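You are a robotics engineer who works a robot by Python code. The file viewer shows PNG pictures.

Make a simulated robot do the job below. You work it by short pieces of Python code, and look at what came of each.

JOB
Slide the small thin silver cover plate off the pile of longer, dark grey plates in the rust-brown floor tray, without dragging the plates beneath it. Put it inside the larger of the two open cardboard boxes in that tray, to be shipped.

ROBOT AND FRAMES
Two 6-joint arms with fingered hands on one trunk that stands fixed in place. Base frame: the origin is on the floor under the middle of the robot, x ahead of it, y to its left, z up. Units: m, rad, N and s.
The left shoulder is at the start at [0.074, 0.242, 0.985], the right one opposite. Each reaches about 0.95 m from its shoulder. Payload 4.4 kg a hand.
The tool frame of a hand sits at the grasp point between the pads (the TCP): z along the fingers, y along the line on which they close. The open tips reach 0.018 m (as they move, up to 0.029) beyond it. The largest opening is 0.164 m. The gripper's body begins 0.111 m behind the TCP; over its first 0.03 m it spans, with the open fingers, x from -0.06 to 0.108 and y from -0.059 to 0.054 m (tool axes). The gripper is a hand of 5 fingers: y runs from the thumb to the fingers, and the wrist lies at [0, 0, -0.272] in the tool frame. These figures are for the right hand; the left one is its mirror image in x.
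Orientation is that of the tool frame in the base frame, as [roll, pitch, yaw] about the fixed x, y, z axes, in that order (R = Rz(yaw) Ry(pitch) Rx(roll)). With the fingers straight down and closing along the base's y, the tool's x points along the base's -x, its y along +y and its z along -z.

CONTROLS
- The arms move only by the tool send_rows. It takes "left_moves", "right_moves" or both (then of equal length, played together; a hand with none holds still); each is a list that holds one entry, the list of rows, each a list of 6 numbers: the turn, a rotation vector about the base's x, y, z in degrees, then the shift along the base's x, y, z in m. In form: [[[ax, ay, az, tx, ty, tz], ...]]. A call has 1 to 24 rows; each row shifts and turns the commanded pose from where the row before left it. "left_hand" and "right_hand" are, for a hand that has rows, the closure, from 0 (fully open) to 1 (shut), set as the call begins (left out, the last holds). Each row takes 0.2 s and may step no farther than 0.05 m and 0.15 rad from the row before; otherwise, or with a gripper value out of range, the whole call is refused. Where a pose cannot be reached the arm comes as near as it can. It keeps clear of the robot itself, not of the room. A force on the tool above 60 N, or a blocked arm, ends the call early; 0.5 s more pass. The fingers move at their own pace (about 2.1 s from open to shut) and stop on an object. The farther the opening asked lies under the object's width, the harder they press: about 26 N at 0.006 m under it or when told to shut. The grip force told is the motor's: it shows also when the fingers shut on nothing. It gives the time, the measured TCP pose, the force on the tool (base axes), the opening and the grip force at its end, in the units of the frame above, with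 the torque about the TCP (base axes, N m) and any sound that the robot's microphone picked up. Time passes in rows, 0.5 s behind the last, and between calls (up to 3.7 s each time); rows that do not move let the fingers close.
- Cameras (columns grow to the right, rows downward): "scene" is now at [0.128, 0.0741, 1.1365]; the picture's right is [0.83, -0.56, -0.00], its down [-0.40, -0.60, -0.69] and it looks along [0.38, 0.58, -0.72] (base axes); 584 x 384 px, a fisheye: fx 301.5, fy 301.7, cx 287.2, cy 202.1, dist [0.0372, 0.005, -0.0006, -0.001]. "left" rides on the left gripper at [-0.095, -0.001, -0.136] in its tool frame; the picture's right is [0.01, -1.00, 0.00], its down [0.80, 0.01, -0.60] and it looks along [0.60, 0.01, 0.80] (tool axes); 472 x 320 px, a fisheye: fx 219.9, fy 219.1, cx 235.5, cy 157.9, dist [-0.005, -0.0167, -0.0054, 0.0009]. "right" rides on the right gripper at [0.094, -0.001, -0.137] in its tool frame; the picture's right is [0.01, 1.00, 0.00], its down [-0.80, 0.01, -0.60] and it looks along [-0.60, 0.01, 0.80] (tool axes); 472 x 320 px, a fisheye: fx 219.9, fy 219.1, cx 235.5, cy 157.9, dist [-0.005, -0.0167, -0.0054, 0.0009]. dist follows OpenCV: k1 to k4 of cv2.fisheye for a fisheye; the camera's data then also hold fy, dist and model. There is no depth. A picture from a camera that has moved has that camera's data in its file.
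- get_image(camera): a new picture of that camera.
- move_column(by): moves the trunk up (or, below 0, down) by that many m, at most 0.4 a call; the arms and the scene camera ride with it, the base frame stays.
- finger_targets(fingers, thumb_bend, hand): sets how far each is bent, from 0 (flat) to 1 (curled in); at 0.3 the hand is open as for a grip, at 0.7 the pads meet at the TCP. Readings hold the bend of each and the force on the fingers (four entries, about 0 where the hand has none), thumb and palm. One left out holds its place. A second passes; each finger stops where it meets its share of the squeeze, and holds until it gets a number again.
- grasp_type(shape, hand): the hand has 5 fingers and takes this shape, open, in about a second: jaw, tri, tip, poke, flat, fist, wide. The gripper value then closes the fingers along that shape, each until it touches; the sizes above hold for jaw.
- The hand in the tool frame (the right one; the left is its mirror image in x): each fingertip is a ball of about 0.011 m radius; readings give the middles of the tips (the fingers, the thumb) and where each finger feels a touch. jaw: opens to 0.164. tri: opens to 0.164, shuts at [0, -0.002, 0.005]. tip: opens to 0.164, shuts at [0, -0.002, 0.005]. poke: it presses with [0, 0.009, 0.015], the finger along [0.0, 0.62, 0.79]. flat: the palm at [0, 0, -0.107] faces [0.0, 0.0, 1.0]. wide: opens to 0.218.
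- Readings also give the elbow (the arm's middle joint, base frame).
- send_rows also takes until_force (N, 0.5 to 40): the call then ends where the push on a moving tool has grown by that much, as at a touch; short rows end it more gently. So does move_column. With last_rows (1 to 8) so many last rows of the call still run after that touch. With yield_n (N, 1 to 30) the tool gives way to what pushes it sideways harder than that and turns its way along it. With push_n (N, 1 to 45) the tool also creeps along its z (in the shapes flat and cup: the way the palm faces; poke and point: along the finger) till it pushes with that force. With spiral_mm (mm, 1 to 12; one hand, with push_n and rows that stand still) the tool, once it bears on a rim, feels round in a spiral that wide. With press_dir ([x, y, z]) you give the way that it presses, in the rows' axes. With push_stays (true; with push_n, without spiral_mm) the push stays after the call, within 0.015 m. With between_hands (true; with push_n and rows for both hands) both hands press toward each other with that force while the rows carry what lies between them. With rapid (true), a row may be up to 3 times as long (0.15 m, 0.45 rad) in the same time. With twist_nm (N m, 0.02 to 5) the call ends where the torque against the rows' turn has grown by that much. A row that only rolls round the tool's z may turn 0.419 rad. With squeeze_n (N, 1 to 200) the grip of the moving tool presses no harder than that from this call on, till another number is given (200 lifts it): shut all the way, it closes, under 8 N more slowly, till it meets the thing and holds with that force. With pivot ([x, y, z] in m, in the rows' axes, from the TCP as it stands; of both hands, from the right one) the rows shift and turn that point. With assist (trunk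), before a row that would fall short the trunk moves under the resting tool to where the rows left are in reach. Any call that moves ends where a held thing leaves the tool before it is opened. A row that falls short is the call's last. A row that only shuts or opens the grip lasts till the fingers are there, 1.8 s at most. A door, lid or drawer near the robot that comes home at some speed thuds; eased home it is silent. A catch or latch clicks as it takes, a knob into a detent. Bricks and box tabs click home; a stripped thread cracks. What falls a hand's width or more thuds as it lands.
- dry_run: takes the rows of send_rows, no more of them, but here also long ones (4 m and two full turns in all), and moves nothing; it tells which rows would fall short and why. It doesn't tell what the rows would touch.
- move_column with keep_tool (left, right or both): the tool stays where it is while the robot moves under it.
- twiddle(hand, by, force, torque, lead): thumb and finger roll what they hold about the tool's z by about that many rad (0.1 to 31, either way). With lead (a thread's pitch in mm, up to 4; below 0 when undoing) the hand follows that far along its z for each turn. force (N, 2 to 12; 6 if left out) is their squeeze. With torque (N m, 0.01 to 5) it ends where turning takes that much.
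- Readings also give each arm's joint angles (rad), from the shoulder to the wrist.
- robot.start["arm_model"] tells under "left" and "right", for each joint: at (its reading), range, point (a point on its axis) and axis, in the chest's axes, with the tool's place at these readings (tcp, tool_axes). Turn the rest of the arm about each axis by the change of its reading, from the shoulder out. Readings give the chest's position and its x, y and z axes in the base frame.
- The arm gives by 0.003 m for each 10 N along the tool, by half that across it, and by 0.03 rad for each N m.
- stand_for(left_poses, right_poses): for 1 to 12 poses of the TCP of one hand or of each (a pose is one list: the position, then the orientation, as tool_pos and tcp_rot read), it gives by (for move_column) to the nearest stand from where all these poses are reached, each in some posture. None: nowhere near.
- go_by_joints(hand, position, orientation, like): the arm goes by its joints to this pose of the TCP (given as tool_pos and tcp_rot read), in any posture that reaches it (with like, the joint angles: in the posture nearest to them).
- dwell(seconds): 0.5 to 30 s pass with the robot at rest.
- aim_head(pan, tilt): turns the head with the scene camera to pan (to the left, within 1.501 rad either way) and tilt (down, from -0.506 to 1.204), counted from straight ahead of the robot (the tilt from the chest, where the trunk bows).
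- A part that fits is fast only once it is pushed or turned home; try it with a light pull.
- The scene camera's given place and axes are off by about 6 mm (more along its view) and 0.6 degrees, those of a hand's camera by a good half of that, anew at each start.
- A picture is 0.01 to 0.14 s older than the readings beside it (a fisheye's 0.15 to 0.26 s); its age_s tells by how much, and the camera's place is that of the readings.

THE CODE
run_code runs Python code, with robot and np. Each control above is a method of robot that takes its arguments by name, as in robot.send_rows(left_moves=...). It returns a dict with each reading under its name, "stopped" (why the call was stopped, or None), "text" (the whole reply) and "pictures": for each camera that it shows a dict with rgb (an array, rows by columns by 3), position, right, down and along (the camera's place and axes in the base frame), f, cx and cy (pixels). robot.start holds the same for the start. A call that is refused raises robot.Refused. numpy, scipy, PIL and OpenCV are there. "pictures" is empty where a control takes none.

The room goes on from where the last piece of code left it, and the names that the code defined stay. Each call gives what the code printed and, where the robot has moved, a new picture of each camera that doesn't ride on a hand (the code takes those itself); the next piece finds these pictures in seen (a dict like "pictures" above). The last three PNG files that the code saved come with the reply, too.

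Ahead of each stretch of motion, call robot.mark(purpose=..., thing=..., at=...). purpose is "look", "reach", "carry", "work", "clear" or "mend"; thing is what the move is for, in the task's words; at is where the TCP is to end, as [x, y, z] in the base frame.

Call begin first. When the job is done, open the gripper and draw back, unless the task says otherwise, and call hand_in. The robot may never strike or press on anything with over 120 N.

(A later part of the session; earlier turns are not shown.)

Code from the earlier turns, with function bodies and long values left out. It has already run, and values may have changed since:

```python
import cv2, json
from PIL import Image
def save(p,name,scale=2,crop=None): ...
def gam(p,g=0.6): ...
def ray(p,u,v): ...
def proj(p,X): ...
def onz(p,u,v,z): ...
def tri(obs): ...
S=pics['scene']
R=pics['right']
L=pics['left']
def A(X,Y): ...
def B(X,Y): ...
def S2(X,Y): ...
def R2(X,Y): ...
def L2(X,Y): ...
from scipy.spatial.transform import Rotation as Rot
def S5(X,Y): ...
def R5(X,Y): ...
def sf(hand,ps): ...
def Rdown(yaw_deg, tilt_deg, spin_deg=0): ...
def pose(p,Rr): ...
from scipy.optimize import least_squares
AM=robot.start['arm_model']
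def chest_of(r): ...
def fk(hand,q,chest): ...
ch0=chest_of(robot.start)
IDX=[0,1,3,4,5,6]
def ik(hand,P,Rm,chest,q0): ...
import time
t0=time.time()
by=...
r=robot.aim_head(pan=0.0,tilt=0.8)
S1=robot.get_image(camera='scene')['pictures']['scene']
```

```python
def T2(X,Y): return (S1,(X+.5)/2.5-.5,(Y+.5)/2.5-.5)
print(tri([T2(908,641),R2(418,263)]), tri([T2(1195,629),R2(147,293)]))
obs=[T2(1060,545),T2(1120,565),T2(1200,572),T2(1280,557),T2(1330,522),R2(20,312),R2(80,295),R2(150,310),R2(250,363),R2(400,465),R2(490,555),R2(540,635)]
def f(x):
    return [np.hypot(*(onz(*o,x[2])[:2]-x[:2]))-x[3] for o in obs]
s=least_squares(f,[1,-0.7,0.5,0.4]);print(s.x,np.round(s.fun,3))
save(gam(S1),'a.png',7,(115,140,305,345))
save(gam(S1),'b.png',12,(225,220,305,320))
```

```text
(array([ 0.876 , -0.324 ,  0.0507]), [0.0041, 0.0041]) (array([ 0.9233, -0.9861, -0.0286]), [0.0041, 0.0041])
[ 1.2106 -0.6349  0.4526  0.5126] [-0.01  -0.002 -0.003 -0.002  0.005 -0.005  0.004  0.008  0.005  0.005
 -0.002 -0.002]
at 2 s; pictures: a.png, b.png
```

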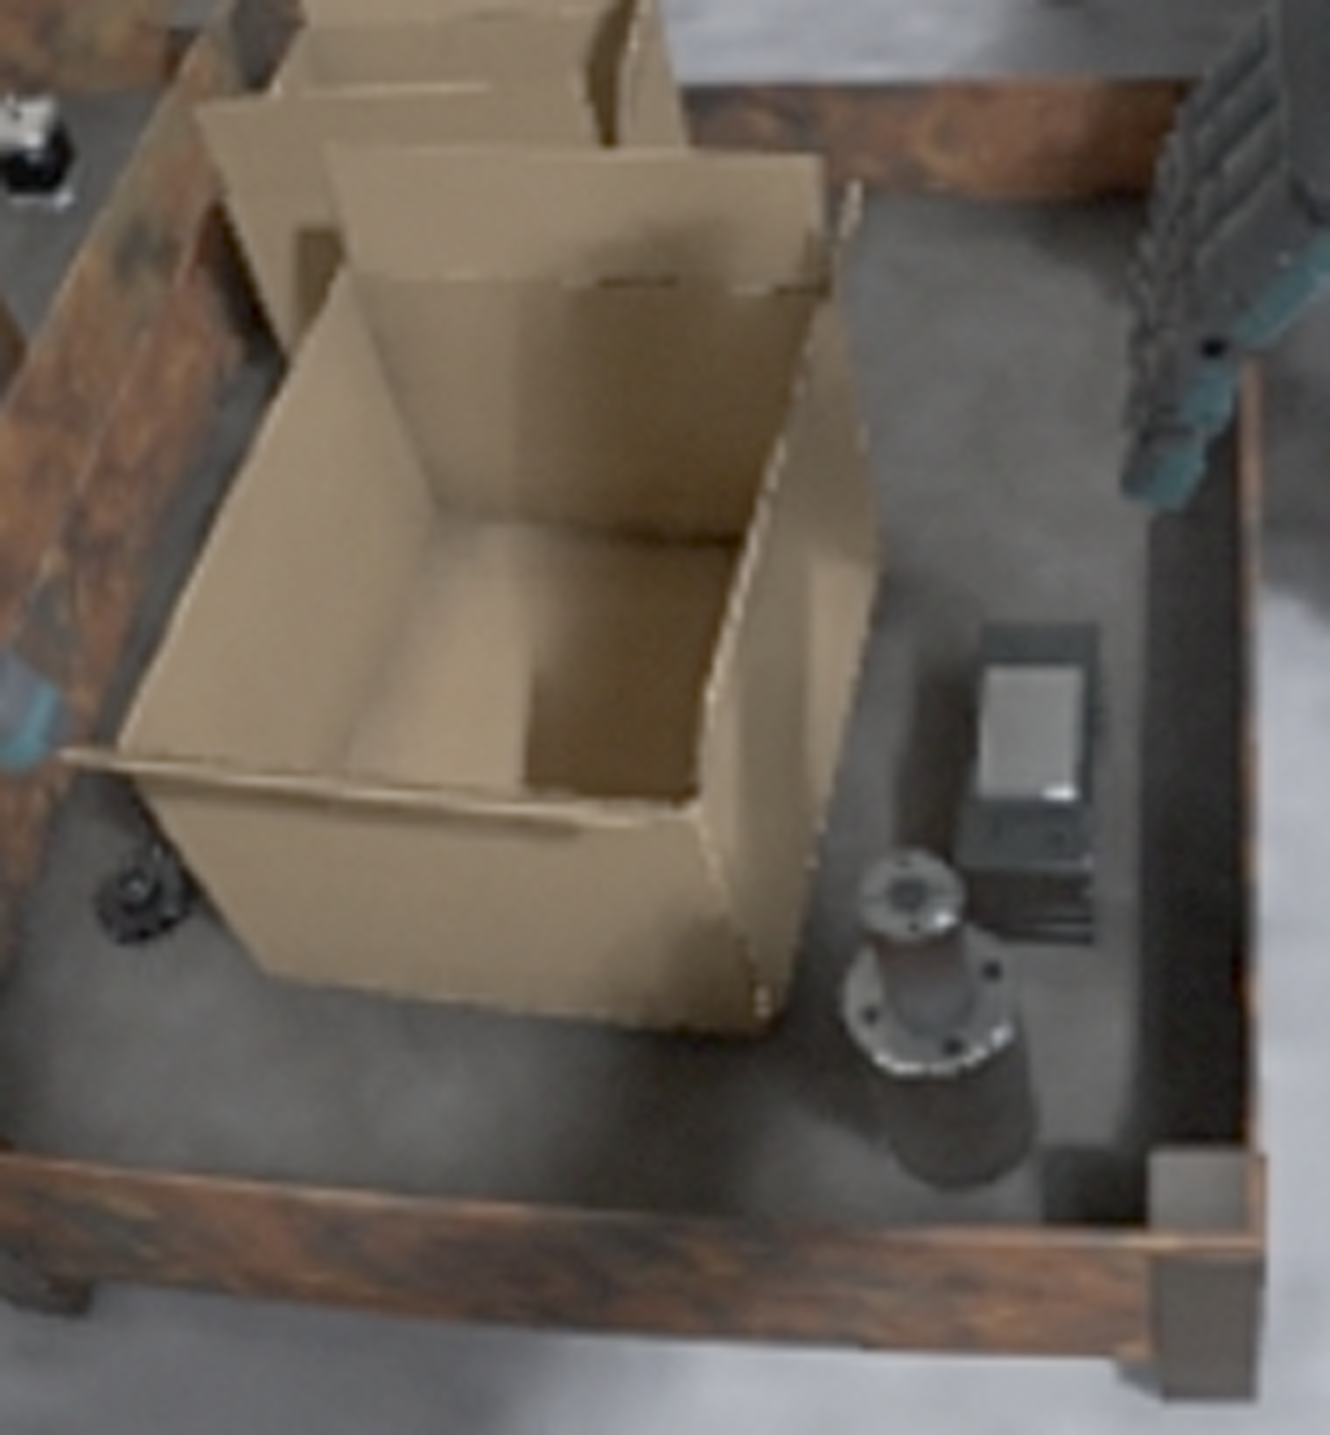

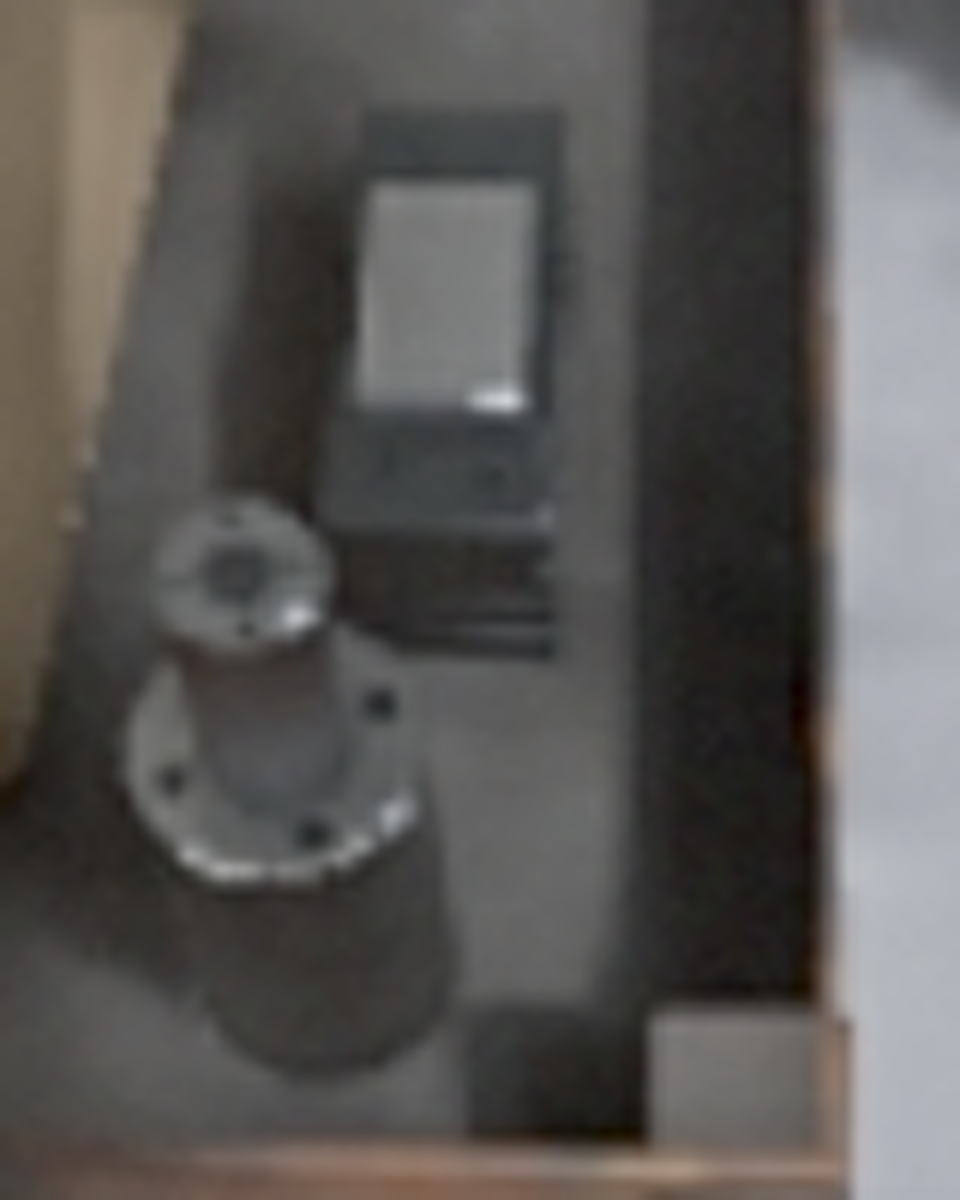

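```python
def C(p,x0,y0,s): return lambda X,Y:(p,x0+(X+.5)/s-.5,y0+(Y+.5)/s-.5)
T12=C(S1,225,220,12);T7=C(S1,115,140,7)
S['cam']='scene';S1['cam']='scene';R['cam']='right';L['cam']='left'
OBS=dict(near_r=[A(563,461),B(358,702),T12(525,410)],near_l=[A(474,365),B(530,711),T12(356,406)],far_l=[A(592,247),B(490,951),T12(369,183)],far_r=[A(680,329),B(333,946),T12(538,184)],
  pile_nr=[A(506,548),B(338,568),T12(553,530)],pile_nl=[B(558,595),T12(318,527)],pile_fr=[A(733,303),B(296,1030),T12(566,108)],pile_fl=[A(620,197),B(492,1030),T12(364,108)],pile_bot_nr=[A(428,614),B(293,512),T12(556,658)],
  cyl_top=[A(357,418),B(812,350),L2(940,46),T12(238,572)],hole_n=[A(236,594),B(634,186),T12(313,833)],hole_r=[A(340,557),B(570,318),T12(381,702)],
  tray_nr=[S2(1047,950),L2(970,143),T7(1262,1245)],post=[T7(1150,1153),R5(255,92),S2(1047,895),L2(940,100)],
  flapN_r=[S5(445,775),R5(840,347),T7(690,818)],flapN_l=[S5(125,432),R5(1142,507),T7(65,755)],rim_nl=[S5(160,478),R5(1052,530),T7(120,752)],rim_nr=[R5(722,410),T7(700,835)],flapR_n=[R5(783,465),T7(705,700)],
  bot_nr=[S5(358,920),R5(522,318),T7(772,1033)])
def corr(p,e):
    q=dict(p);M=np.array([p['right'],p['down'],p['along']]).T
    M2=M@Rot.from_rotvec(e[3:]).as_matrix()
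    q['right'],q['down'],q['along']=M2.T;q['position']=np.array(p['position'])+M@e[:3];return q
CAMS=['scene','left','right']
def BA(OBS,verbose=True):
    names=list(OBS);X0=np.array([tri(OBS[n])[0] for n in names])
    sig={'scene':[.003,.003,.005,.006,.006,.006],'left':[.002,.002,.003,.004,.004,.004],'right':[.002,.002,.003,.004,.004,.004]}
    def f(x):
        E={c:x[6*i:6*i+6] for i,c in enumerate(CAMS)};X=x[18:].reshape(-1,3);res=[];cache={}
        for n,P in zip(names,X):
            for p,u,v in OBS[n]:
                if id(p) not in cache: cache[id(p)]=corr(p,E[p['cam']])
                res+=list((proj(cache[id(p)],P)[0]-[u,v])/0.5)
        for c in CAMS: res+=list(E[c]/sig[c])
        return np.array(res)
    s=least_squares(f,np.r_[np.zeros(18),X0.ravel()],loss='soft_l1',x_scale=0.01)
    E={c:s.x[6*i:6*i+6] for i,c in enumerate(CAMS)};X=dict(zip(names,s.x[18:].reshape(-1,3)))
    if verbose:
        for c in CAMS: print(c,E[c])
        for n in names: print(n,X[n],[round(float(np.linalg.norm(proj(corr(p,E[p['cam']]),X[n])[0]-[u,v])),1) for p,u,v in OBS[n]])
    return E,X
E,X=BA(OBS)
```

```text
scene [ 0.0002  0.0021  0.0038 -0.0037 -0.0036 -0.0006]
left [ 0.0011  0.0001 -0.0026  0.001   0.0014  0.0018]
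right [ 0.      0.001   0.0013 -0.0093  0.0013 -0.0013]
near_r [0.7714 0.073  0.2232] [0.2, 0.1, 0.2]
near_l [0.7667 0.1237 0.2326] [0.3, 0.0, 0.3]
far_l [0.8488 0.1247 0.2324] [0.1, 0.1, 0.2]
far_r [0.8516 0.074  0.2292] [0.5, 0.2, 0.3]
pile_nr [0.7322 0.0642 0.215 ] [0.2, 0.2, 0.3]
pile_nl [0.7355 0.1346 0.2115] [0.0, 0.0]
pile_fr [0.8834 0.0663 0.2267] [0.2, 0.1, 0.3]
pile_fl [0.8768 0.1299 0.2337] [0.2, 0.1, 0.3]
pile_bot_nr [0.7362 0.0669 0.134 ] [0.1, 0.1, 0.0]
cyl_top [0.6284 0.1319 0.3601] [0.7, 0.4, 0.4, 0.5]
hole_n [0.6027 0.1193 0.2715] [0.2, 0.3, 0.4]
hole_r [0.6406 0.104  0.2754] [0.1, 0.2, 0.2]
tray_nr [ 0.5252 -0.0209  0.227 ] [0.9, 0.8, 0.5]
post [0.5728 0.0316 0.2247] [0.1, 0.6, 1.1, 0.4]
flapN_r [0.6145 0.2177 0.4412] [0.6, 2.9, 2.9]
flapN_l [0.6428 0.5205 0.4214] [1.2, 0.2, 2.7]
rim_nl [0.6935 0.5286 0.3505] [1.7, 0.0, 0.6]
rim_nr [0.6743 0.2328 0.3555] [0.6, 4.0]
flapR_n [0.6735 0.2132 0.434 ] [0.4, 0.9]
bot_nr [0.6953 0.2419 0.1066] [0.7, 0.3, 1.1]
at 2 s; pictures: none, as the robot has not moved
```

```python
def toolT(r,h):
    return np.array(r[h+'_tool_pos']),Rot.from_euler('xyz',r[h+'_tcp_rot']).as_matrix()
def overlay(p,crop,s,segs=[],pts=[],name='a.png',g=0.6):
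    x0,y0,x1,y1=crop
    im=cv2.resize(gam(p,g)['rgb'][y0:y1,x0:x1],None,fx=s,fy=s,interpolation=cv2.INTER_CUBIC).copy()
    def px(Xs): 
        uv=proj(p,Xs); return np.round((uv-[x0,y0]+.5)*s-.5).astype(np.int32)
    for a,b,col in segs:
        cv2.polylines(im,[px(np.linspace(a,b,12))],False,col,1,cv2.LINE_AA)
    for a,col in pts:
        cv2.circle(im,tuple(int(t) for t in px([a])[0]),4,col,-1)
    Image.fromarray(im).save(name)
P,T=toolT(robot.start,'left')
segs=[]
for y in np.arange(-0.1,0.101,0.05): segs.append((P+T@[0,y,0],P+T@[0,y,-0.3],(255,255,0)))
for z in np.arange(-0.3,0.001,0.05): segs.append((P+T@[0,-0.1,z],P+T@[0,0.1,z],(255,255,0)))
pts=[(P+T@np.array(t),(255,0,0)) for t in robot.start['left_fingertips']]
overlay(corr(S,E['scene']),(180,25,400,225),5,segs,pts,'a.png')
overlay(corr(S1,E['scene']),(0,100,140,275),6,segs,pts,'b.png')
overlay(corr(L,E['left']),(0,0,472,320),2.5,segs,pts,'c.png')
```

```text
at 2 s; pictures: a.png, b.png, c.png
```

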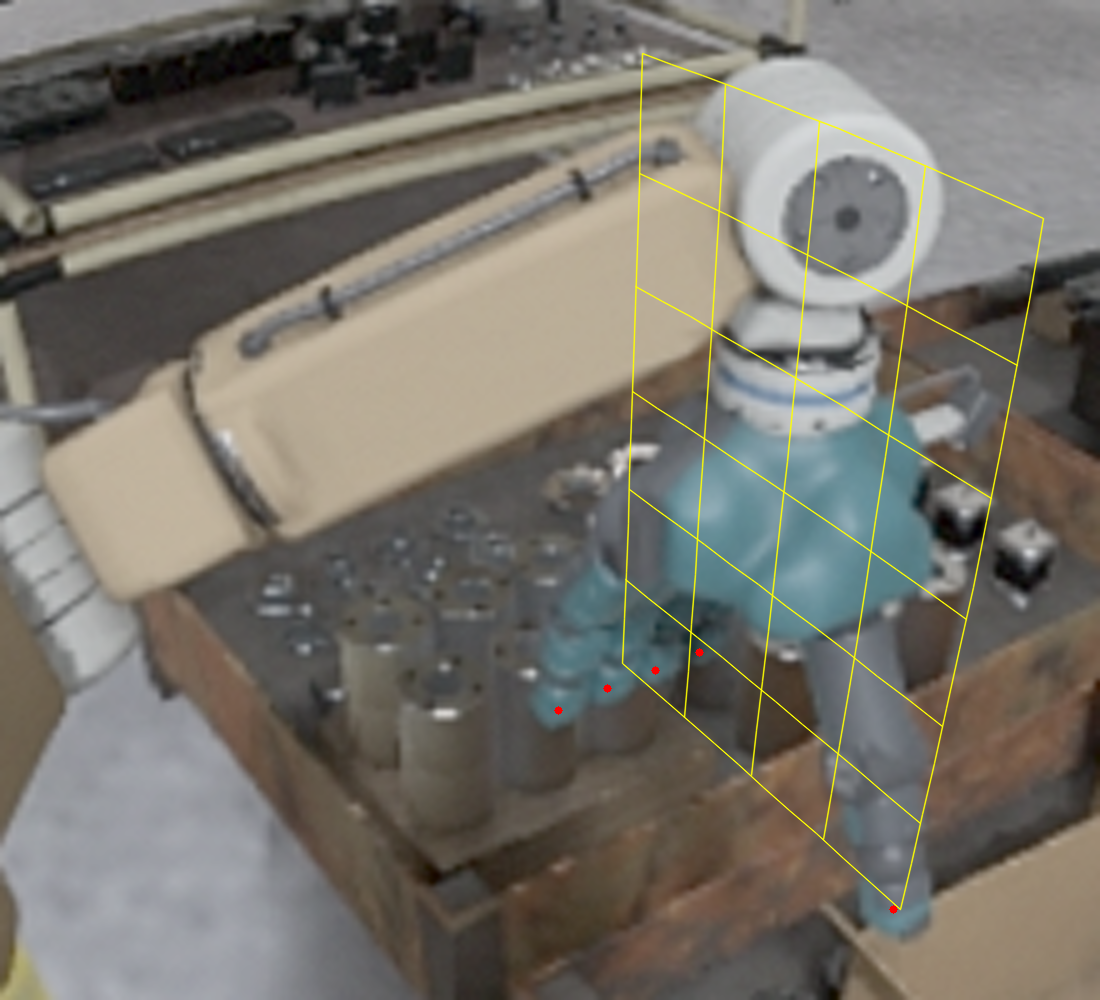

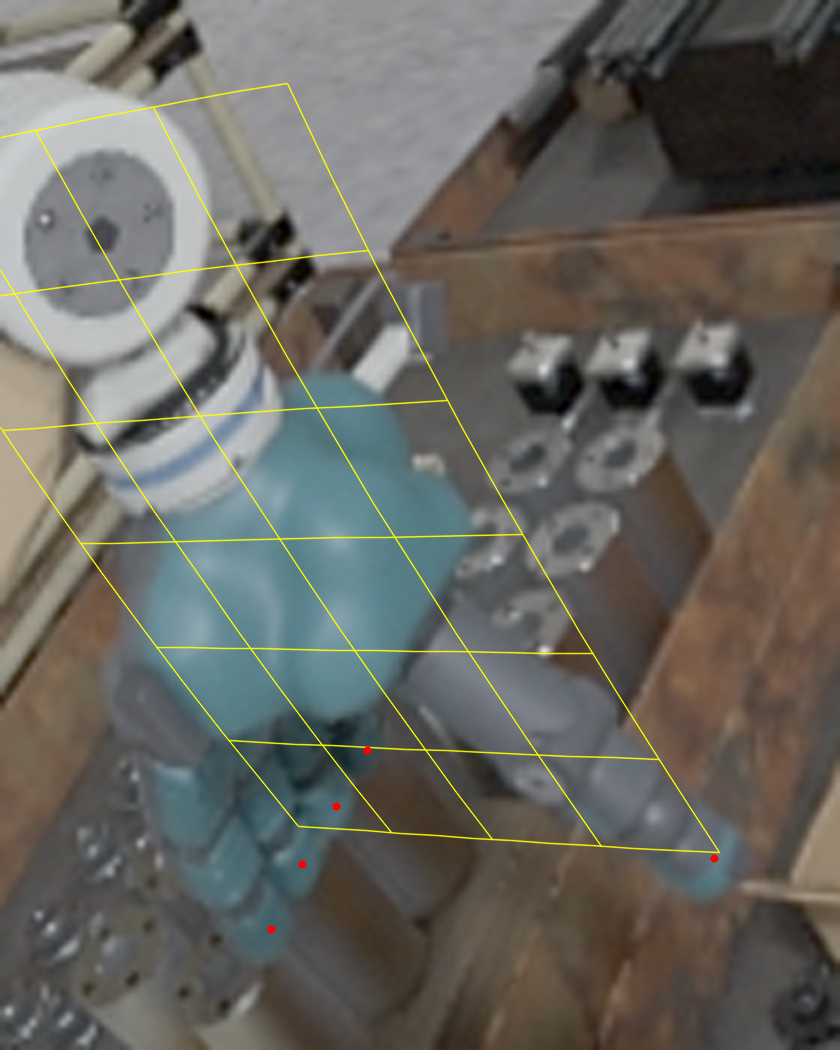

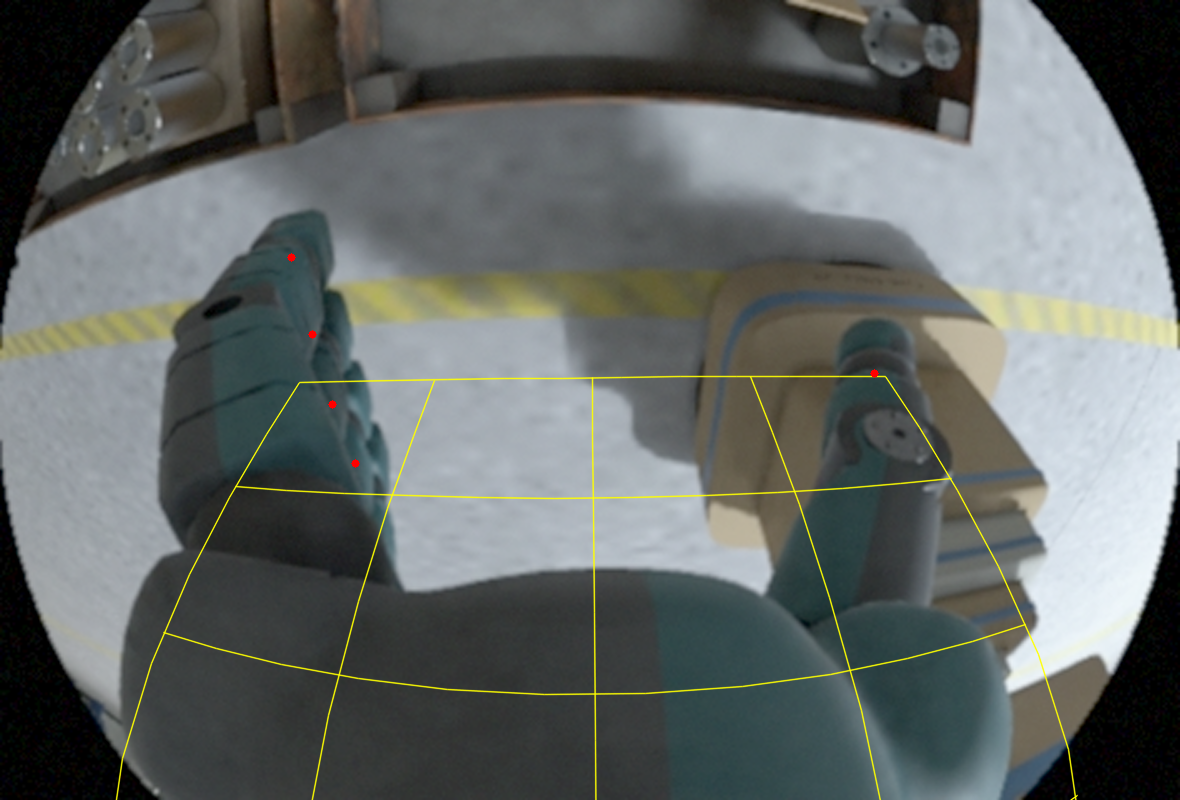

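```python
from scipy.spatial.transform import Slerp, RotationSpline
from scipy.interpolate import CubicSpline, PchipInterpolator
last=r
def cur(h,rr=None):
    rr=rr or last
    return np.array(rr[h+'_tool_pos']),Rot.from_euler('xyz',rr[h+'_tcp_rot'])
def path(wps,n,ease=True):
    Ps=np.array([w[0] for w in wps],float);Rs=Rot.concatenate([w[1] for w in wps])
    d=[0]+[max(np.linalg.norm(Ps[i+1]-Ps[i]),0.25*(Rs[i+1]*Rs[i].inv()).magnitude(),1e-4) for i in range(len(wps)-1)]
    s=np.cumsum(d)/np.sum(d);t=np.linspace(0,1,n+1)
    if ease: t=0.35*t+0.65*(0.5-0.5*np.cos(np.pi*t))
    t=np.clip(t,0,1);s[-1]=1
    return PchipInterpolator(s,Ps)(t),Slerp(s,Rs)(t)
def rows_of(Ps,Rs):
    return [[float(x) for x in list((Rs[i+1]*Rs[i].inv()).as_rotvec(degrees=True))+list(Ps[i+1]-Ps[i])] for i in range(len(Ps)-1)]
def chk(rows):
    a=np.array(rows);return len(rows),np.linalg.norm(a[:,3:],axis=1).max().round(4),np.radians(np.linalg.norm(a[:,:3],axis=1).max()).round(3)
def iktrack(h,Ps,Rs,chest,q,show=True):
    out=[]
    for i in range(len(Ps)):
        q,e=ik(h,Ps[i],Rs[i].as_matrix(),chest,q);out.append(q)
        if show: print(i,np.round(q,2),round(e,4),np.round(fk(h,q,chest)[2][3],2))
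    return out
Rslide=Rdown(32,40,90)
PL,RL=path([cur('left'),(np.array([0.70,0.05,0.65]),Rslide)],15)
PR,RR=path([cur('right'),(np.array([0.50,-0.37,0.61]),Rdown(0,15,0))],11)
iktrack('left',PL,RL,ch0,last['left_joint angles']);iktrack('right',PR,RR,ch0,last['right_joint angles'])
rowsL=rows_of(PL,RL);rowsR=rows_of(PR,RR)+[[0.]*6]*4
print(chk(rowsL),chk(rowsR))
print(robot.dry_run(left_moves=[rowsL],right_moves=[rowsR])['text'])
# low trunk estimate
Cl=Rot.from_euler('y',0.0).as_matrix()@ch0[1]
chL=(ch0[0]+[0.04,0,-0.24],Cl)
q=iktrack('left',PL,RL,ch0,last['left_joint angles'],False)[-1]
for p,Rr in [((0.70,0.05,0.41),Rslide),((0.83,0.112,0.272),Rslide),((0.765,0.092,0.272),Rslide),((0.72,0.075,0.228),Rdown(40,56,90)),((0.72,0.075,0.35),Rdown(35,50,90)),((0.78,0.15,0.53),Rdown(20,45,90)),((0.80,0.36,0.53),Rdown(10,35,90)),((0.80,0.36,0.35),Rdown(10,20,90)),((0.79,0.36,0.21),Rdown(10,18,90))]:
    q,e=ik('left',np.array(p),Rr.as_matrix(),chL,q);print(p,np.round(q,2),round(e,4),np.round(fk('left',q,chL)[2][3],2))
```

```text
0 [ 0.48  1.06  0.    1.83  1.15 -1.98  1.96] 0.0 [0.2  0.54 0.83]
1 [ 0.5   1.01  0.    1.85  1.1  -2.01  1.95] 0.0017 [0.2  0.53 0.82]
2 [ 0.5   0.97  0.    1.89  1.04 -2.01  1.92] 0.0113 [0.21 0.52 0.81]
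3 [ 0.51  0.91  0.    1.93  0.97 -2.01  1.88] 0.0239 [0.21 0.51 0.79]
4 [ 0.52  0.82  0.    1.96  0.86 -2.01  1.8 ] 0.0386 [0.22 0.48 0.77]
5 [ 0.53  0.7   0.    1.96  0.69 -2.01  1.67] 0.0535 [0.23 0.45 0.74]
6 [ 0.57  0.47  0.    1.93  0.37 -2.01  1.46] 0.0633 [0.25 0.38 0.71]
7 [ 0.63  0.1   0.    1.89 -0.23 -2.01  1.14] 0.0522 [0.26 0.25 0.68]
8 [ 0.69 -0.03  0.    1.83 -0.4  -2.01  1.01] 0.028 [0.27 0.2  0.69]
9 [ 0.76 -0.1   0.    1.76 -0.48 -2.01  0.93] 0.0023 [0.28 0.17 0.7 ]
10 [ 0.78 -0.2   0.    1.69 -0.59 -1.9   0.87] 0.0 [0.28 0.14 0.71]
11 [ 0.79 -0.27  0.    1.62 -0.67 -1.8   0.82] 0.0 [0.27 0.11 0.72]
12 [ 0.81 -0.32  0.    1.54 -0.73 -1.71  0.8 ] 0.0 [0.27 0.1  0.72]
13 [ 0.83 -0.36  0.    1.47 -0.77 -1.64  0.79] 0.0 [0.27 0.08 0.73]
14 [ 0.85 -0.38  0.    1.42 -0.8  -1.59  0.79] 0.0 [0.27 0.08 0.74]
15 [ 0.86 -0.39  0.    1.38 -0.82 -1.56  0.79] 0.0 [0.27 0.07 0.74]
0 [ 1.13  0.    0.    1.1   0.13 -2.   -1.22] 0.0 [ 0.38 -0.17  0.8 ]
1 [ 1.09  0.01  0.    1.16  0.12 -2.01 -1.24] 0.0055 [ 0.37 -0.18  0.79]
2 [ 1.03  0.04  0.    1.25  0.12 -2.01 -1.26] 0.016 [ 0.36 -0.19  0.77]
3 [ 0.94  0.07  0.    1.37  0.14 -2.01 -1.29] 0.0268 [ 0.34 -0.21  0.75]
4 [ 0.83  0.12  0.    1.53  0.17 -2.01 -1.32] 0.0345 [ 0.32 -0.24  0.72]
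5 [ 0.71  0.21  0.    1.68  0.26 -2.01 -1.32] 0.0367 [ 0.29 -0.28  0.7 ]
6 [ 0.62  0.32  0.    1.82  0.39 -2.01 -1.29] 0.0316 [ 0.26 -0.33  0.7 ]
7 [ 0.54  0.44  0.    1.92  0.5  -2.01 -1.25] 0.0197 [ 0.23 -0.37  0.7 ]
8 [ 0.48  0.53  0.    1.99  0.57 -2.01 -1.21] 0.0042 [ 0.22 -0.4   0.7 ]
9 [ 0.41  0.64  0.    2.04  0.67 -1.94 -1.17] 0.0 [ 0.19 -0.44  0.72]
10 [ 0.35  0.74  0.    2.07  0.75 -1.86 -1.14] 0.0 [ 0.17 -0.47  0.73]
11 [ 0.3   0.81  0.    2.08  0.8  -1.79 -1.12] 0.0 [ 0.15 -0.49  0.75]
(15, np.float64(0.0411), np.float64(0.111)) (15, np.float64(0.0427), np.float64(0.033))
left hand would fall short: row 2, 3, 4, 5, 6, 7, 8, 9, 10, 11, 12, 13, 14, 15 (row 2: joint 5 at its end (1 is at the shoulder); short by 0.018 m and 0.052 rad; no clear posture reaches the last pose from here; it does with the tool turned by [-0.279, 0.436, 0.0] rad about the base axes; with assist the robot looks for a place from which the rows are in reach)
right hand would fall short: row 1, 2, 3, 4, 5, 6, 7, 8, 9, 10, 11 (row 1: joint 5 at its end (1 is at the shoulder); short by 0.011 m and 0.0 rad; another posture of the arm reaches the last pose; with assist the robot looks for a place from which the rows are in reach)
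left fingertips at the last pose, as now bent (base frame): [[0.785, 0.053, 0.708], [0.77, 0.077, 0.708], [0.755, 0.101, 0.708], [0.739, 0.126, 0.708], [0.637, 0.011, 0.587]]
right fingertips at the last pose, as now bent (base frame): [[0.46, -0.278, 0.594], [0.488, -0.278, 0.601], [0.515, -0.278, 0.609], [0.543, -0.278, 0.616], [0.501, -0.467, 0.608]]
(0.7, 0.05, 0.41) [ 0.82 -0.4   0.    1.47 -0.8  -1.63  0.72] 0.0261 [0.3  0.07 0.49]
(0.83, 0.112, 0.272) [ 1.03 -0.14  0.    0.72 -0.61 -1.14  1.09] 0.0 [0.38 0.14 0.53]
(0.765, 0.092, 0.272) [ 0.79 -0.26  0.    1.09 -0.74 -1.25  0.97] 0.0 [0.31 0.12 0.48]
(0.72, 0.075, 0.228) [ 0.7  -0.4   0.    0.85 -1.33 -1.12  1.5 ] 0.0008 [0.27 0.08 0.47]
(0.72, 0.075, 0.35) [ 0.71 -0.4   0.    1.31 -0.99 -1.32  0.93] 0.0268 [0.27 0.08 0.47]
(0.78, 0.15, 0.53) [ 0.94 -0.09  0.    1.67 -0.45 -1.71  0.44] 0.0 [0.37 0.16 0.5 ]
(0.8, 0.36, 0.53) [ 0.93  0.6   0.    1.54  0.41 -1.69  0.36] 0.0 [0.38 0.39 0.56]
(0.8, 0.36, 0.35) [ 0.92  0.46  0.    1.1   0.35 -1.51  0.23] 0.0 [0.39 0.35 0.54]
(0.79, 0.36, 0.21) [ 0.91  0.38  0.    0.73  0.31 -1.17  0.15] 0.0 [0.39 0.32 0.53]
at 2 s; pictures: scene
```

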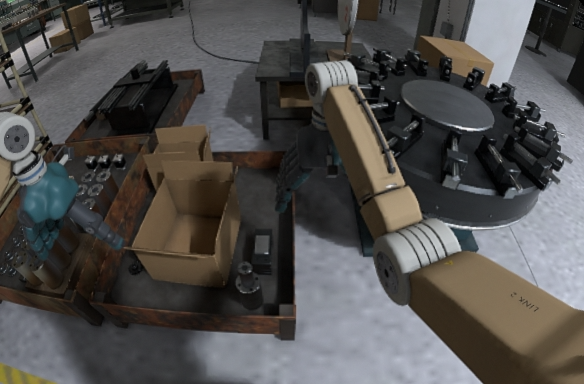

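```python
def by(ps,h='left'):
    return robot.stand_for(**{h+'_poses':ps}).get('by')
for Q in [(0.715,0.07,0.268),(0.735,0.07,0.268)]:
  print(Q)
  for t in (40,45,50,55,60,65):
    print(t,[(az,by([pose(Q,Rdown(az,t,90))])) for az in (15,20,25,30,35,40,45,50)])
q0=np.array([0.7,-0.3,0,0.9,-1.2,-1.1,1.4])
for t in (45,55):
  for az in (20,25,30,35,40):
    q,e=ik('left',np.array([0.72,0.07,0.228]),Rdown(az,t,90).as_matrix(),chL,q0);print(t,az,np.round(q,2),round(e,4),np.round(fk('left',q,chL)[2][3],2))
```

```text
(0.715, 0.07, 0.268)
40 [(15, None), (20, None), (25, None), (30, None), (35, None), (40, None), (45, None), (50, None)]
45 [(15, None), (20, None), (25, None), (30, None), (35, None), (40, None), (45, None), (50, None)]
50 [(15, None), (20, None), (25, None), (30, None), (35, None), (40, None), (45, None), (50, None)]
55 [(15, None), (20, None), (25, None), (30, None), (35, None), (40, None), (45, None), (50, None)]
60 [(15, None), (20, None), (25, None), (30, None), (35, None), (40, None), (45, None), (50, None)]
65 [(15, None), (20, None), (25, None), (30, None), (35, None), (40, None), (45, None), (50, None)]
(0.735, 0.07, 0.268)
40 [(15, None), (20, None), (25, None), (30, None), (35, None), (40, None), (45, None), (50, None)]
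45 [(15, None), (20, None), (25, None), (30, None), (35, None), (40, None), (45, None), (50, None)]
50 [(15, None), (20, None), (25, None), (30, None), (35, None), (40, None), (45, None), (50, None)]
55 [(15, None), (20, None), (25, None), (30, None), (35, None), (40, None), (45, None), (50, None)]
60 [(15, None), (20, None), (25, None), (30, None), (35, None), (40, None), (45, None), (50, None)]
65 [(15, None), (20, None), (25, None), (30, None), (35, None), (40, None), (45, None), (50, None)]
45 20 [ 0.51 -0.37  0.    1.26 -0.86 -0.97  0.76] 0.0 [0.23 0.1  0.44]
45 25 [ 0.55 -0.38  0.    1.2  -0.93 -1.02  0.9 ] 0.0 [0.24 0.09 0.45]
45 30 [ 0.6  -0.38  0.    1.13 -0.98 -1.08  1.03] 0.0 [0.25 0.09 0.45]
45 35 [ 0.66 -0.38  0.    1.05 -1.02 -1.14  1.16] 0.0 [0.26 0.09 0.46]
45 40 [ 0.72 -0.37  0.    0.95 -1.04 -1.2   1.29] 0.0 [0.28 0.09 0.47]
55 20 [ 0.44 -0.4   0.    1.22 -1.12 -0.78  0.96] 0.0045 [0.21 0.09 0.44]
55 25 [ 0.5  -0.4   0.    1.13 -1.2  -0.86  1.11] 0.0074 [0.22 0.09 0.44]
55 30 [ 0.57 -0.4   0.    1.04 -1.26 -0.95  1.25] 0.008 [0.24 0.09 0.45]
55 35 [ 0.64 -0.4   0.    0.94 -1.29 -1.04  1.38] 0.0061 [0.26 0.08 0.46]
55 40 [ 0.71 -0.4   0.    0.83 -1.3  -1.13  1.5 ] 0.0018 [0.27 0.08 0.47]
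at 2 s; pictures: scene
```

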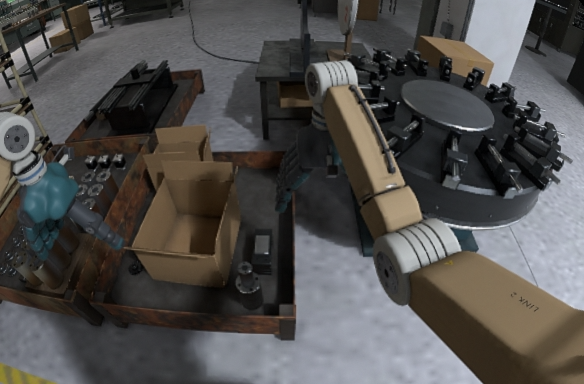

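```python
def by2(pl):
    return robot.stand_for(left_poses=[pl],right_poses=[pose((0.50,-0.45,0.42),Rdown(0,25,0))]).get('by')
print(robot.stand_for(right_poses=[pose((0.50,-0.45,0.42),Rdown(0,25,0))])['text'])
Rr=Rdown(20,50,90)
for wz in (0.42,0.50):
  print('wrist z',wz)
  for wy in (0.15,0.1,0.07,0.04,0.01,-0.02,-0.05,-0.08):
    print(wy,[(wx,by([pose(np.array([wx,wy,wz])+Rr.apply([0,0,0.272]),Rr)]),by2(pose(np.array([wx,wy,wz])+Rr.apply([0,0,0.272]),Rr))) for wx in (0.5,0.54,0.58,0.62,0.66)])
```

```text
by: 0.0
wrist z 0.42
0.15 [(0.5, -0.1, -0.1), (0.54, -0.2, -0.1), (0.58, -0.2, None), (0.62, -0.2, None), (0.66, -0.2, None)]
0.1 [(0.5, -0.1, -0.1), (0.54, None, None), (0.58, -0.2, None), (0.62, -0.2, None), (0.66, None, None)]
0.07 [(0.5, None, None), (0.54, None, None), (0.58, -0.2, None), (0.62, -0.2, None), (0.66, None, None)]
0.04 [(0.5, None, None), (0.54, None, None), (0.58, -0.2, None), (0.62, -0.2, None), (0.66, None, None)]
0.01 [(0.5, None, None), (0.54, None, None), (0.58, None, None), (0.62, None, None), (0.66, None, None)]
-0.02 [(0.5, None, None), (0.54, None, None), (0.58, None, None), (0.62, None, None), (0.66, None, None)]
-0.05 [(0.5, None, None), (0.54, None, None), (0.58, None, None), (0.62, None, None), (0.66, None, None)]
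-0.08 [(0.5, None, None), (0.54, None, None), (0.58, None, None), (0.62, None, None), (0.66, None, None)]
wrist z 0.5
0.15 [(0.5, -0.1, -0.1), (0.54, -0.2, -0.1), (0.58, -0.2, -0.1), (0.62, -0.2, None), (0.66, -0.2, None)]
0.1 [(0.5, None, None), (0.54, -0.1, -0.1), (0.58, -0.2, -0.1), (0.62, -0.2, None), (0.66, -0.2, None)]
0.07 [(0.5, None, None), (0.54, None, None), (0.58, -0.2, -0.1), (0.62, -0.2, None), (0.66, -0.2, None)]
0.04 [(0.5, None, None), (0.54, None, None), (0.58, None, None), (0.62, -0.2, None), (0.66, -0.2, None)]
0.01 [(0.5, None, None), (0.54, None, None), (0.58, None, None), (0.62, -0.2, None), (0.66, -0.2, None)]
-0.02 [(0.5, None, None), (0.54, None, None), (0.58, None, None), (0.62, None, None), (0.66, None, None)]
-0.05 [(0.5, None, None), (0.54, None, None), (0.58, None, None), (0.62, None, None), (0.66, None, None)]
-0.08 [(0.5, None, None), (0.54, None, None), (0.58, None, None), (0.62, None, None), (0.66, None, None)]
at 2 s; pictures: scene
```

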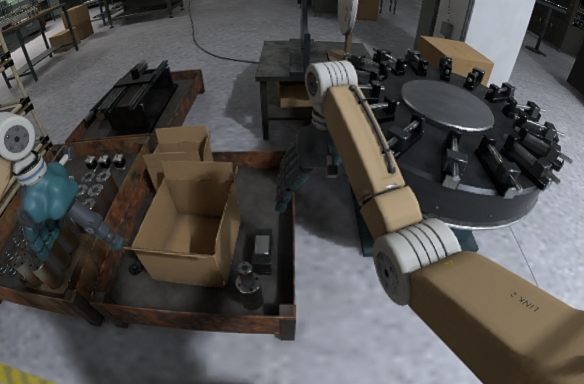

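```python
ch2=(ch0[0]+[0.034,0,-0.2],ch0[1])
for w,ok in [((0.58,0.04,0.42),1),((0.54,0.1,0.42),0),((0.54,0.15,0.42),1),((0.58,0.01,0.42),0),((0.62,0.01,0.42),0),((0.62,0.04,0.42),1),((0.66,0.1,0.42),0),((0.66,0.15,0.42),1),((0.62,0.01,0.5),1),((0.66,0.01,0.5),1),((0.66,-0.02,0.5),0),((0.62,-0.02,0.5),0),((0.58,0.04,0.5),0),((0.58,0.07,0.5),1),((0.54,0.1,0.5),0)]:
    q,e=ik('left',np.array(w)+Rr.apply([0,0,0.272]),Rr.as_matrix(),ch2,q0);print(w,ok,np.round(q,2),round(e,4),np.round(fk('left',q,ch2)[2][3],2))
# dry runs at the present trunk height: same arm configuration relative to the chest
def dry(h,wps,n=20):
    Ps,Rs=path([cur(h)]+wps,n,False);return robot.dry_run(**{h+'_moves':[rows_of(Ps,Rs)]})['text'].split('\n')[0]
off=np.array([-0.04,0,0.24])
for az,t in [(0,55),(10,55),(20,55),(30,55),(20,45),(30,45),(40,45)]:
    print(az,t,dry('left',[(np.array([0.62,0.40,0.60]),Rdown(0,35,30)),(np.array([0.74,0.25,0.50]),Rdown(0,45,90)),(np.array([0.72,0.07,0.228])+off,Rdown(az,t,90))]))
```

```text
(0.58, 0.04, 0.42) 1 [ 0.66 -0.22  0.    0.99 -0.86 -0.82  0.97] 0.0 [0.28 0.14 0.49]
(0.54, 0.1, 0.42) 0 [ 0.46 -0.18  0.    1.27 -0.72 -0.83  0.76] 0.0 [0.22 0.17 0.46]
(0.54, 0.15, 0.42) 1 [ 0.43 -0.08  0.    1.33 -0.59 -0.83  0.7 ] 0.0 [0.22 0.2  0.45]
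(0.58, 0.01, 0.42) 0 [ 0.7  -0.25  0.    0.91 -0.93 -0.83  1.05] 0.0 [0.28 0.13 0.5 ]
(0.62, 0.01, 0.42) 0 [ 0.89 -0.19  0.    0.62 -0.92 -0.78  1.2 ] 0.0 [0.34 0.13 0.54]
(0.62, 0.04, 0.42) 1 [ 0.83 -0.16  0.    0.73 -0.85 -0.78  1.1 ] 0.0 [0.33 0.15 0.52]
(0.66, 0.1, 0.42) 0 [ 0.95 -0.04  0.    0.53 -0.76 -0.66  1.12] 0.0 [0.37 0.18 0.55]
(0.66, 0.15, 0.42) 1 [ 0.88  0.03  0.    0.65 -0.63 -0.65  0.98] 0.0 [0.36 0.21 0.53]
(0.62, 0.01, 0.5) 1 [ 0.81 -0.23  0.    1.   -0.78 -0.97  0.89] 0.0 [0.31 0.13 0.52]
(0.66, 0.01, 0.5) 1 [ 0.98 -0.17  0.    0.73 -0.75 -0.9   1.02] 0.0 [0.36 0.13 0.56]
(0.66, -0.02, 0.5) 0 [ 1.06 -0.2   0.    0.6  -0.8  -0.89  1.12] 0.0 [0.37 0.12 0.58]
(0.62, -0.02, 0.5) 0 [ 0.86 -0.26  0.    0.91 -0.83 -0.97  0.97] 0.0 [0.32 0.11 0.53]
(0.58, 0.04, 0.5) 0 [ 0.63 -0.25  0.    1.26 -0.75 -1.    0.74] 0.0 [0.27 0.13 0.49]
(0.58, 0.07, 0.5) 1 [ 0.61 -0.2   0.    1.32 -0.69 -1.01  0.69] 0.0 [0.26 0.15 0.48]
(0.54, 0.1, 0.5) 0 [ 0.46 -0.21  0.    1.51 -0.65 -1.02  0.58] 0.0 [0.22 0.15 0.46]
0 55 left hand would fall short: row 19, 20 (row 19: the arm would meet the robot's body; short by 0.032 m and 0.017 rad; no clear posture reaches the last pose from here; it does with the tool turned by [0.0, 0.524, 0.0] rad about the base axes; with assist the robot looks for a place from which the rows are in reach)
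10 55 left hand would fall short: row 18, 19, 20 (row 18: the arm would meet the robot's body; short by 0.011 m and 0.017 rad; no clear posture reaches the last pose from here; it does with the tool turned by [-0.297, -0.052, -0.436] rad about the base axes; with assist the robot looks for a place from which the rows are in reach)
20 55 left hand would fall short: row 18, 19, 20 (row 18: the arm would meet the robot's body; short by 0.023 m and 0.052 rad; no clear posture reaches the last pose from here; with assist the robot looks for a place from which the rows are in reach)
30 55 left hand would fall short: row 18, 19, 20 (row 18: the arm would meet the robot's body; short by 0.031 m and 0.087 rad; no clear posture reaches the last pose from here; with assist the robot looks for a place from which the rows are in reach)
20 45 left hand would fall short: row 18, 19, 20 (row 18: the arm would meet the robot's body; short by 0.01 m and 0.017 rad; no clear posture reaches the last pose from here; it does with the tool turned by [-0.367, 0.262, -0.262] rad about the base axes; with assist the robot looks for a place from which the rows are in reach)
30 45 left hand would fall short: row 18, 19, 20 (row 18: the arm would meet the robot's body; short by 0.018 m and 0.052 rad; no clear posture reaches the last pose from here; it does with the tool turned by [-0.419, 0.192, -0.262] rad about the base axes; with assist the robot looks for a place from which the rows are in reach)
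40 45 left hand would fall short: row 18, 19, 20 (row 18: the arm would meet the robot's body; short by 0.025 m and 0.087 rad; no clear posture reaches the last pose from here; with assist the robot looks for a place from which the rows are in reach)
at 2 s; pictures: scene
```

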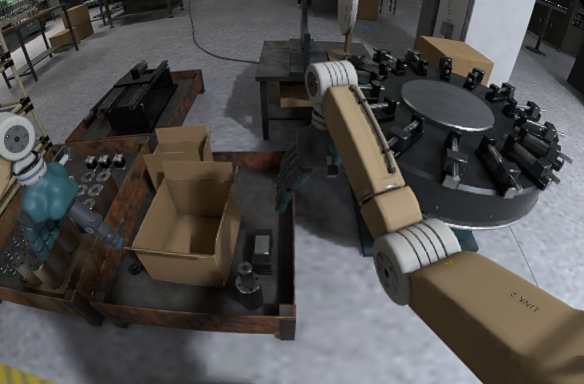

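```python
robot.mark(purpose="reach",thing="silver cover plate on the pile",at=[0.668,-0.072,0.395])
last=robot.move_column(by=-0.24)
print(last['text'])
def pic(c):
    p=robot.get_image(camera=c)['pictures'][c];p['cam']=c;return p
S3=pic('scene');R3=pic('right');L3=pic('left')
save(gam(S3,.7),'a.png',2.5);save(gam(R3,.7),'b.png',2.5);save(gam(L3,.7),'c.png',2.5)
```

```text
t: 5.2
left_tool_pos: [0.4829, 0.4455, 0.4143]
left_tcp_rot: [3.137, -0.064, 3.14]
left_wrist_force: [-0.3, 1.0, -0.6]
left_wrist_torque: [-0.03, 0.02, -0.01]
left_finger_gap: 0.1635
left_grasp_force: 0.1
left_shape: jaw
left_bend: [0.3, 0.3]
left_finger forces: [0.1, 0.0, 0.1, 0.0, 0.0, 0.0]
left_fingertips: [[-0.0432, 0.093, 0.0068], [-0.0149, 0.0927, 0.0064], [0.0138, 0.0932, 0.0055], [0.0432, 0.0929, 0.0059], [0.0005, -0.0969, 0.0025]]
left_joint angles: [0.227, 1.801, 0.0, 2.058, 1.646, -1.285, 2.136]
left_elbow: [0.2155, 0.5847, 0.7956]
right_tool_pos: [0.6067, -0.0724, 0.2251]
right_tcp_rot: [3.121, -0.324, -3.138]
right_wrist_force: [2.3, -1.5, 8.8]
right_wrist_torque: [0.64, 0.29, -0.03]
right_finger_gap: 0.164
right_grasp_force: 0.0
right_shape: jaw
right_bend: [0.3, 0.3]
right_finger forces: [7.1, 0.1, 0.1, 0.0, 0.0, 0.1]
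right_fingertips: [[0.0432, 0.0946, 0.0059], [0.0142, 0.0947, 0.0066], [-0.0142, 0.0945, 0.0056], [-0.0436, 0.0936, 0.0059], [-0.0006, -0.0967, 0.0042]]
right_touch: [[0.0405, 0.0931, 0.0151], -, -, -, -]
right_joint angles: [1.127, 0.016, 0.0, 1.145, 0.161, -2.03, -1.218]
right_elbow: [0.3765, -0.1771, 0.4663]
trunk travel left (down, up): [0.0, 0.742]
chest position: [0.1286, 0.0009, 0.7466]
chest axes: [[0.8776, -0.0016, -0.4795], [0.0001, 1.0, -0.0031], [0.4795, 0.0027, 0.8776]]
head pan, tilt: [0.002, 0.801]
the right hand was carried 0.062 m aside
at 5 s; pictures: scene, a.png, b.png, c.png
```

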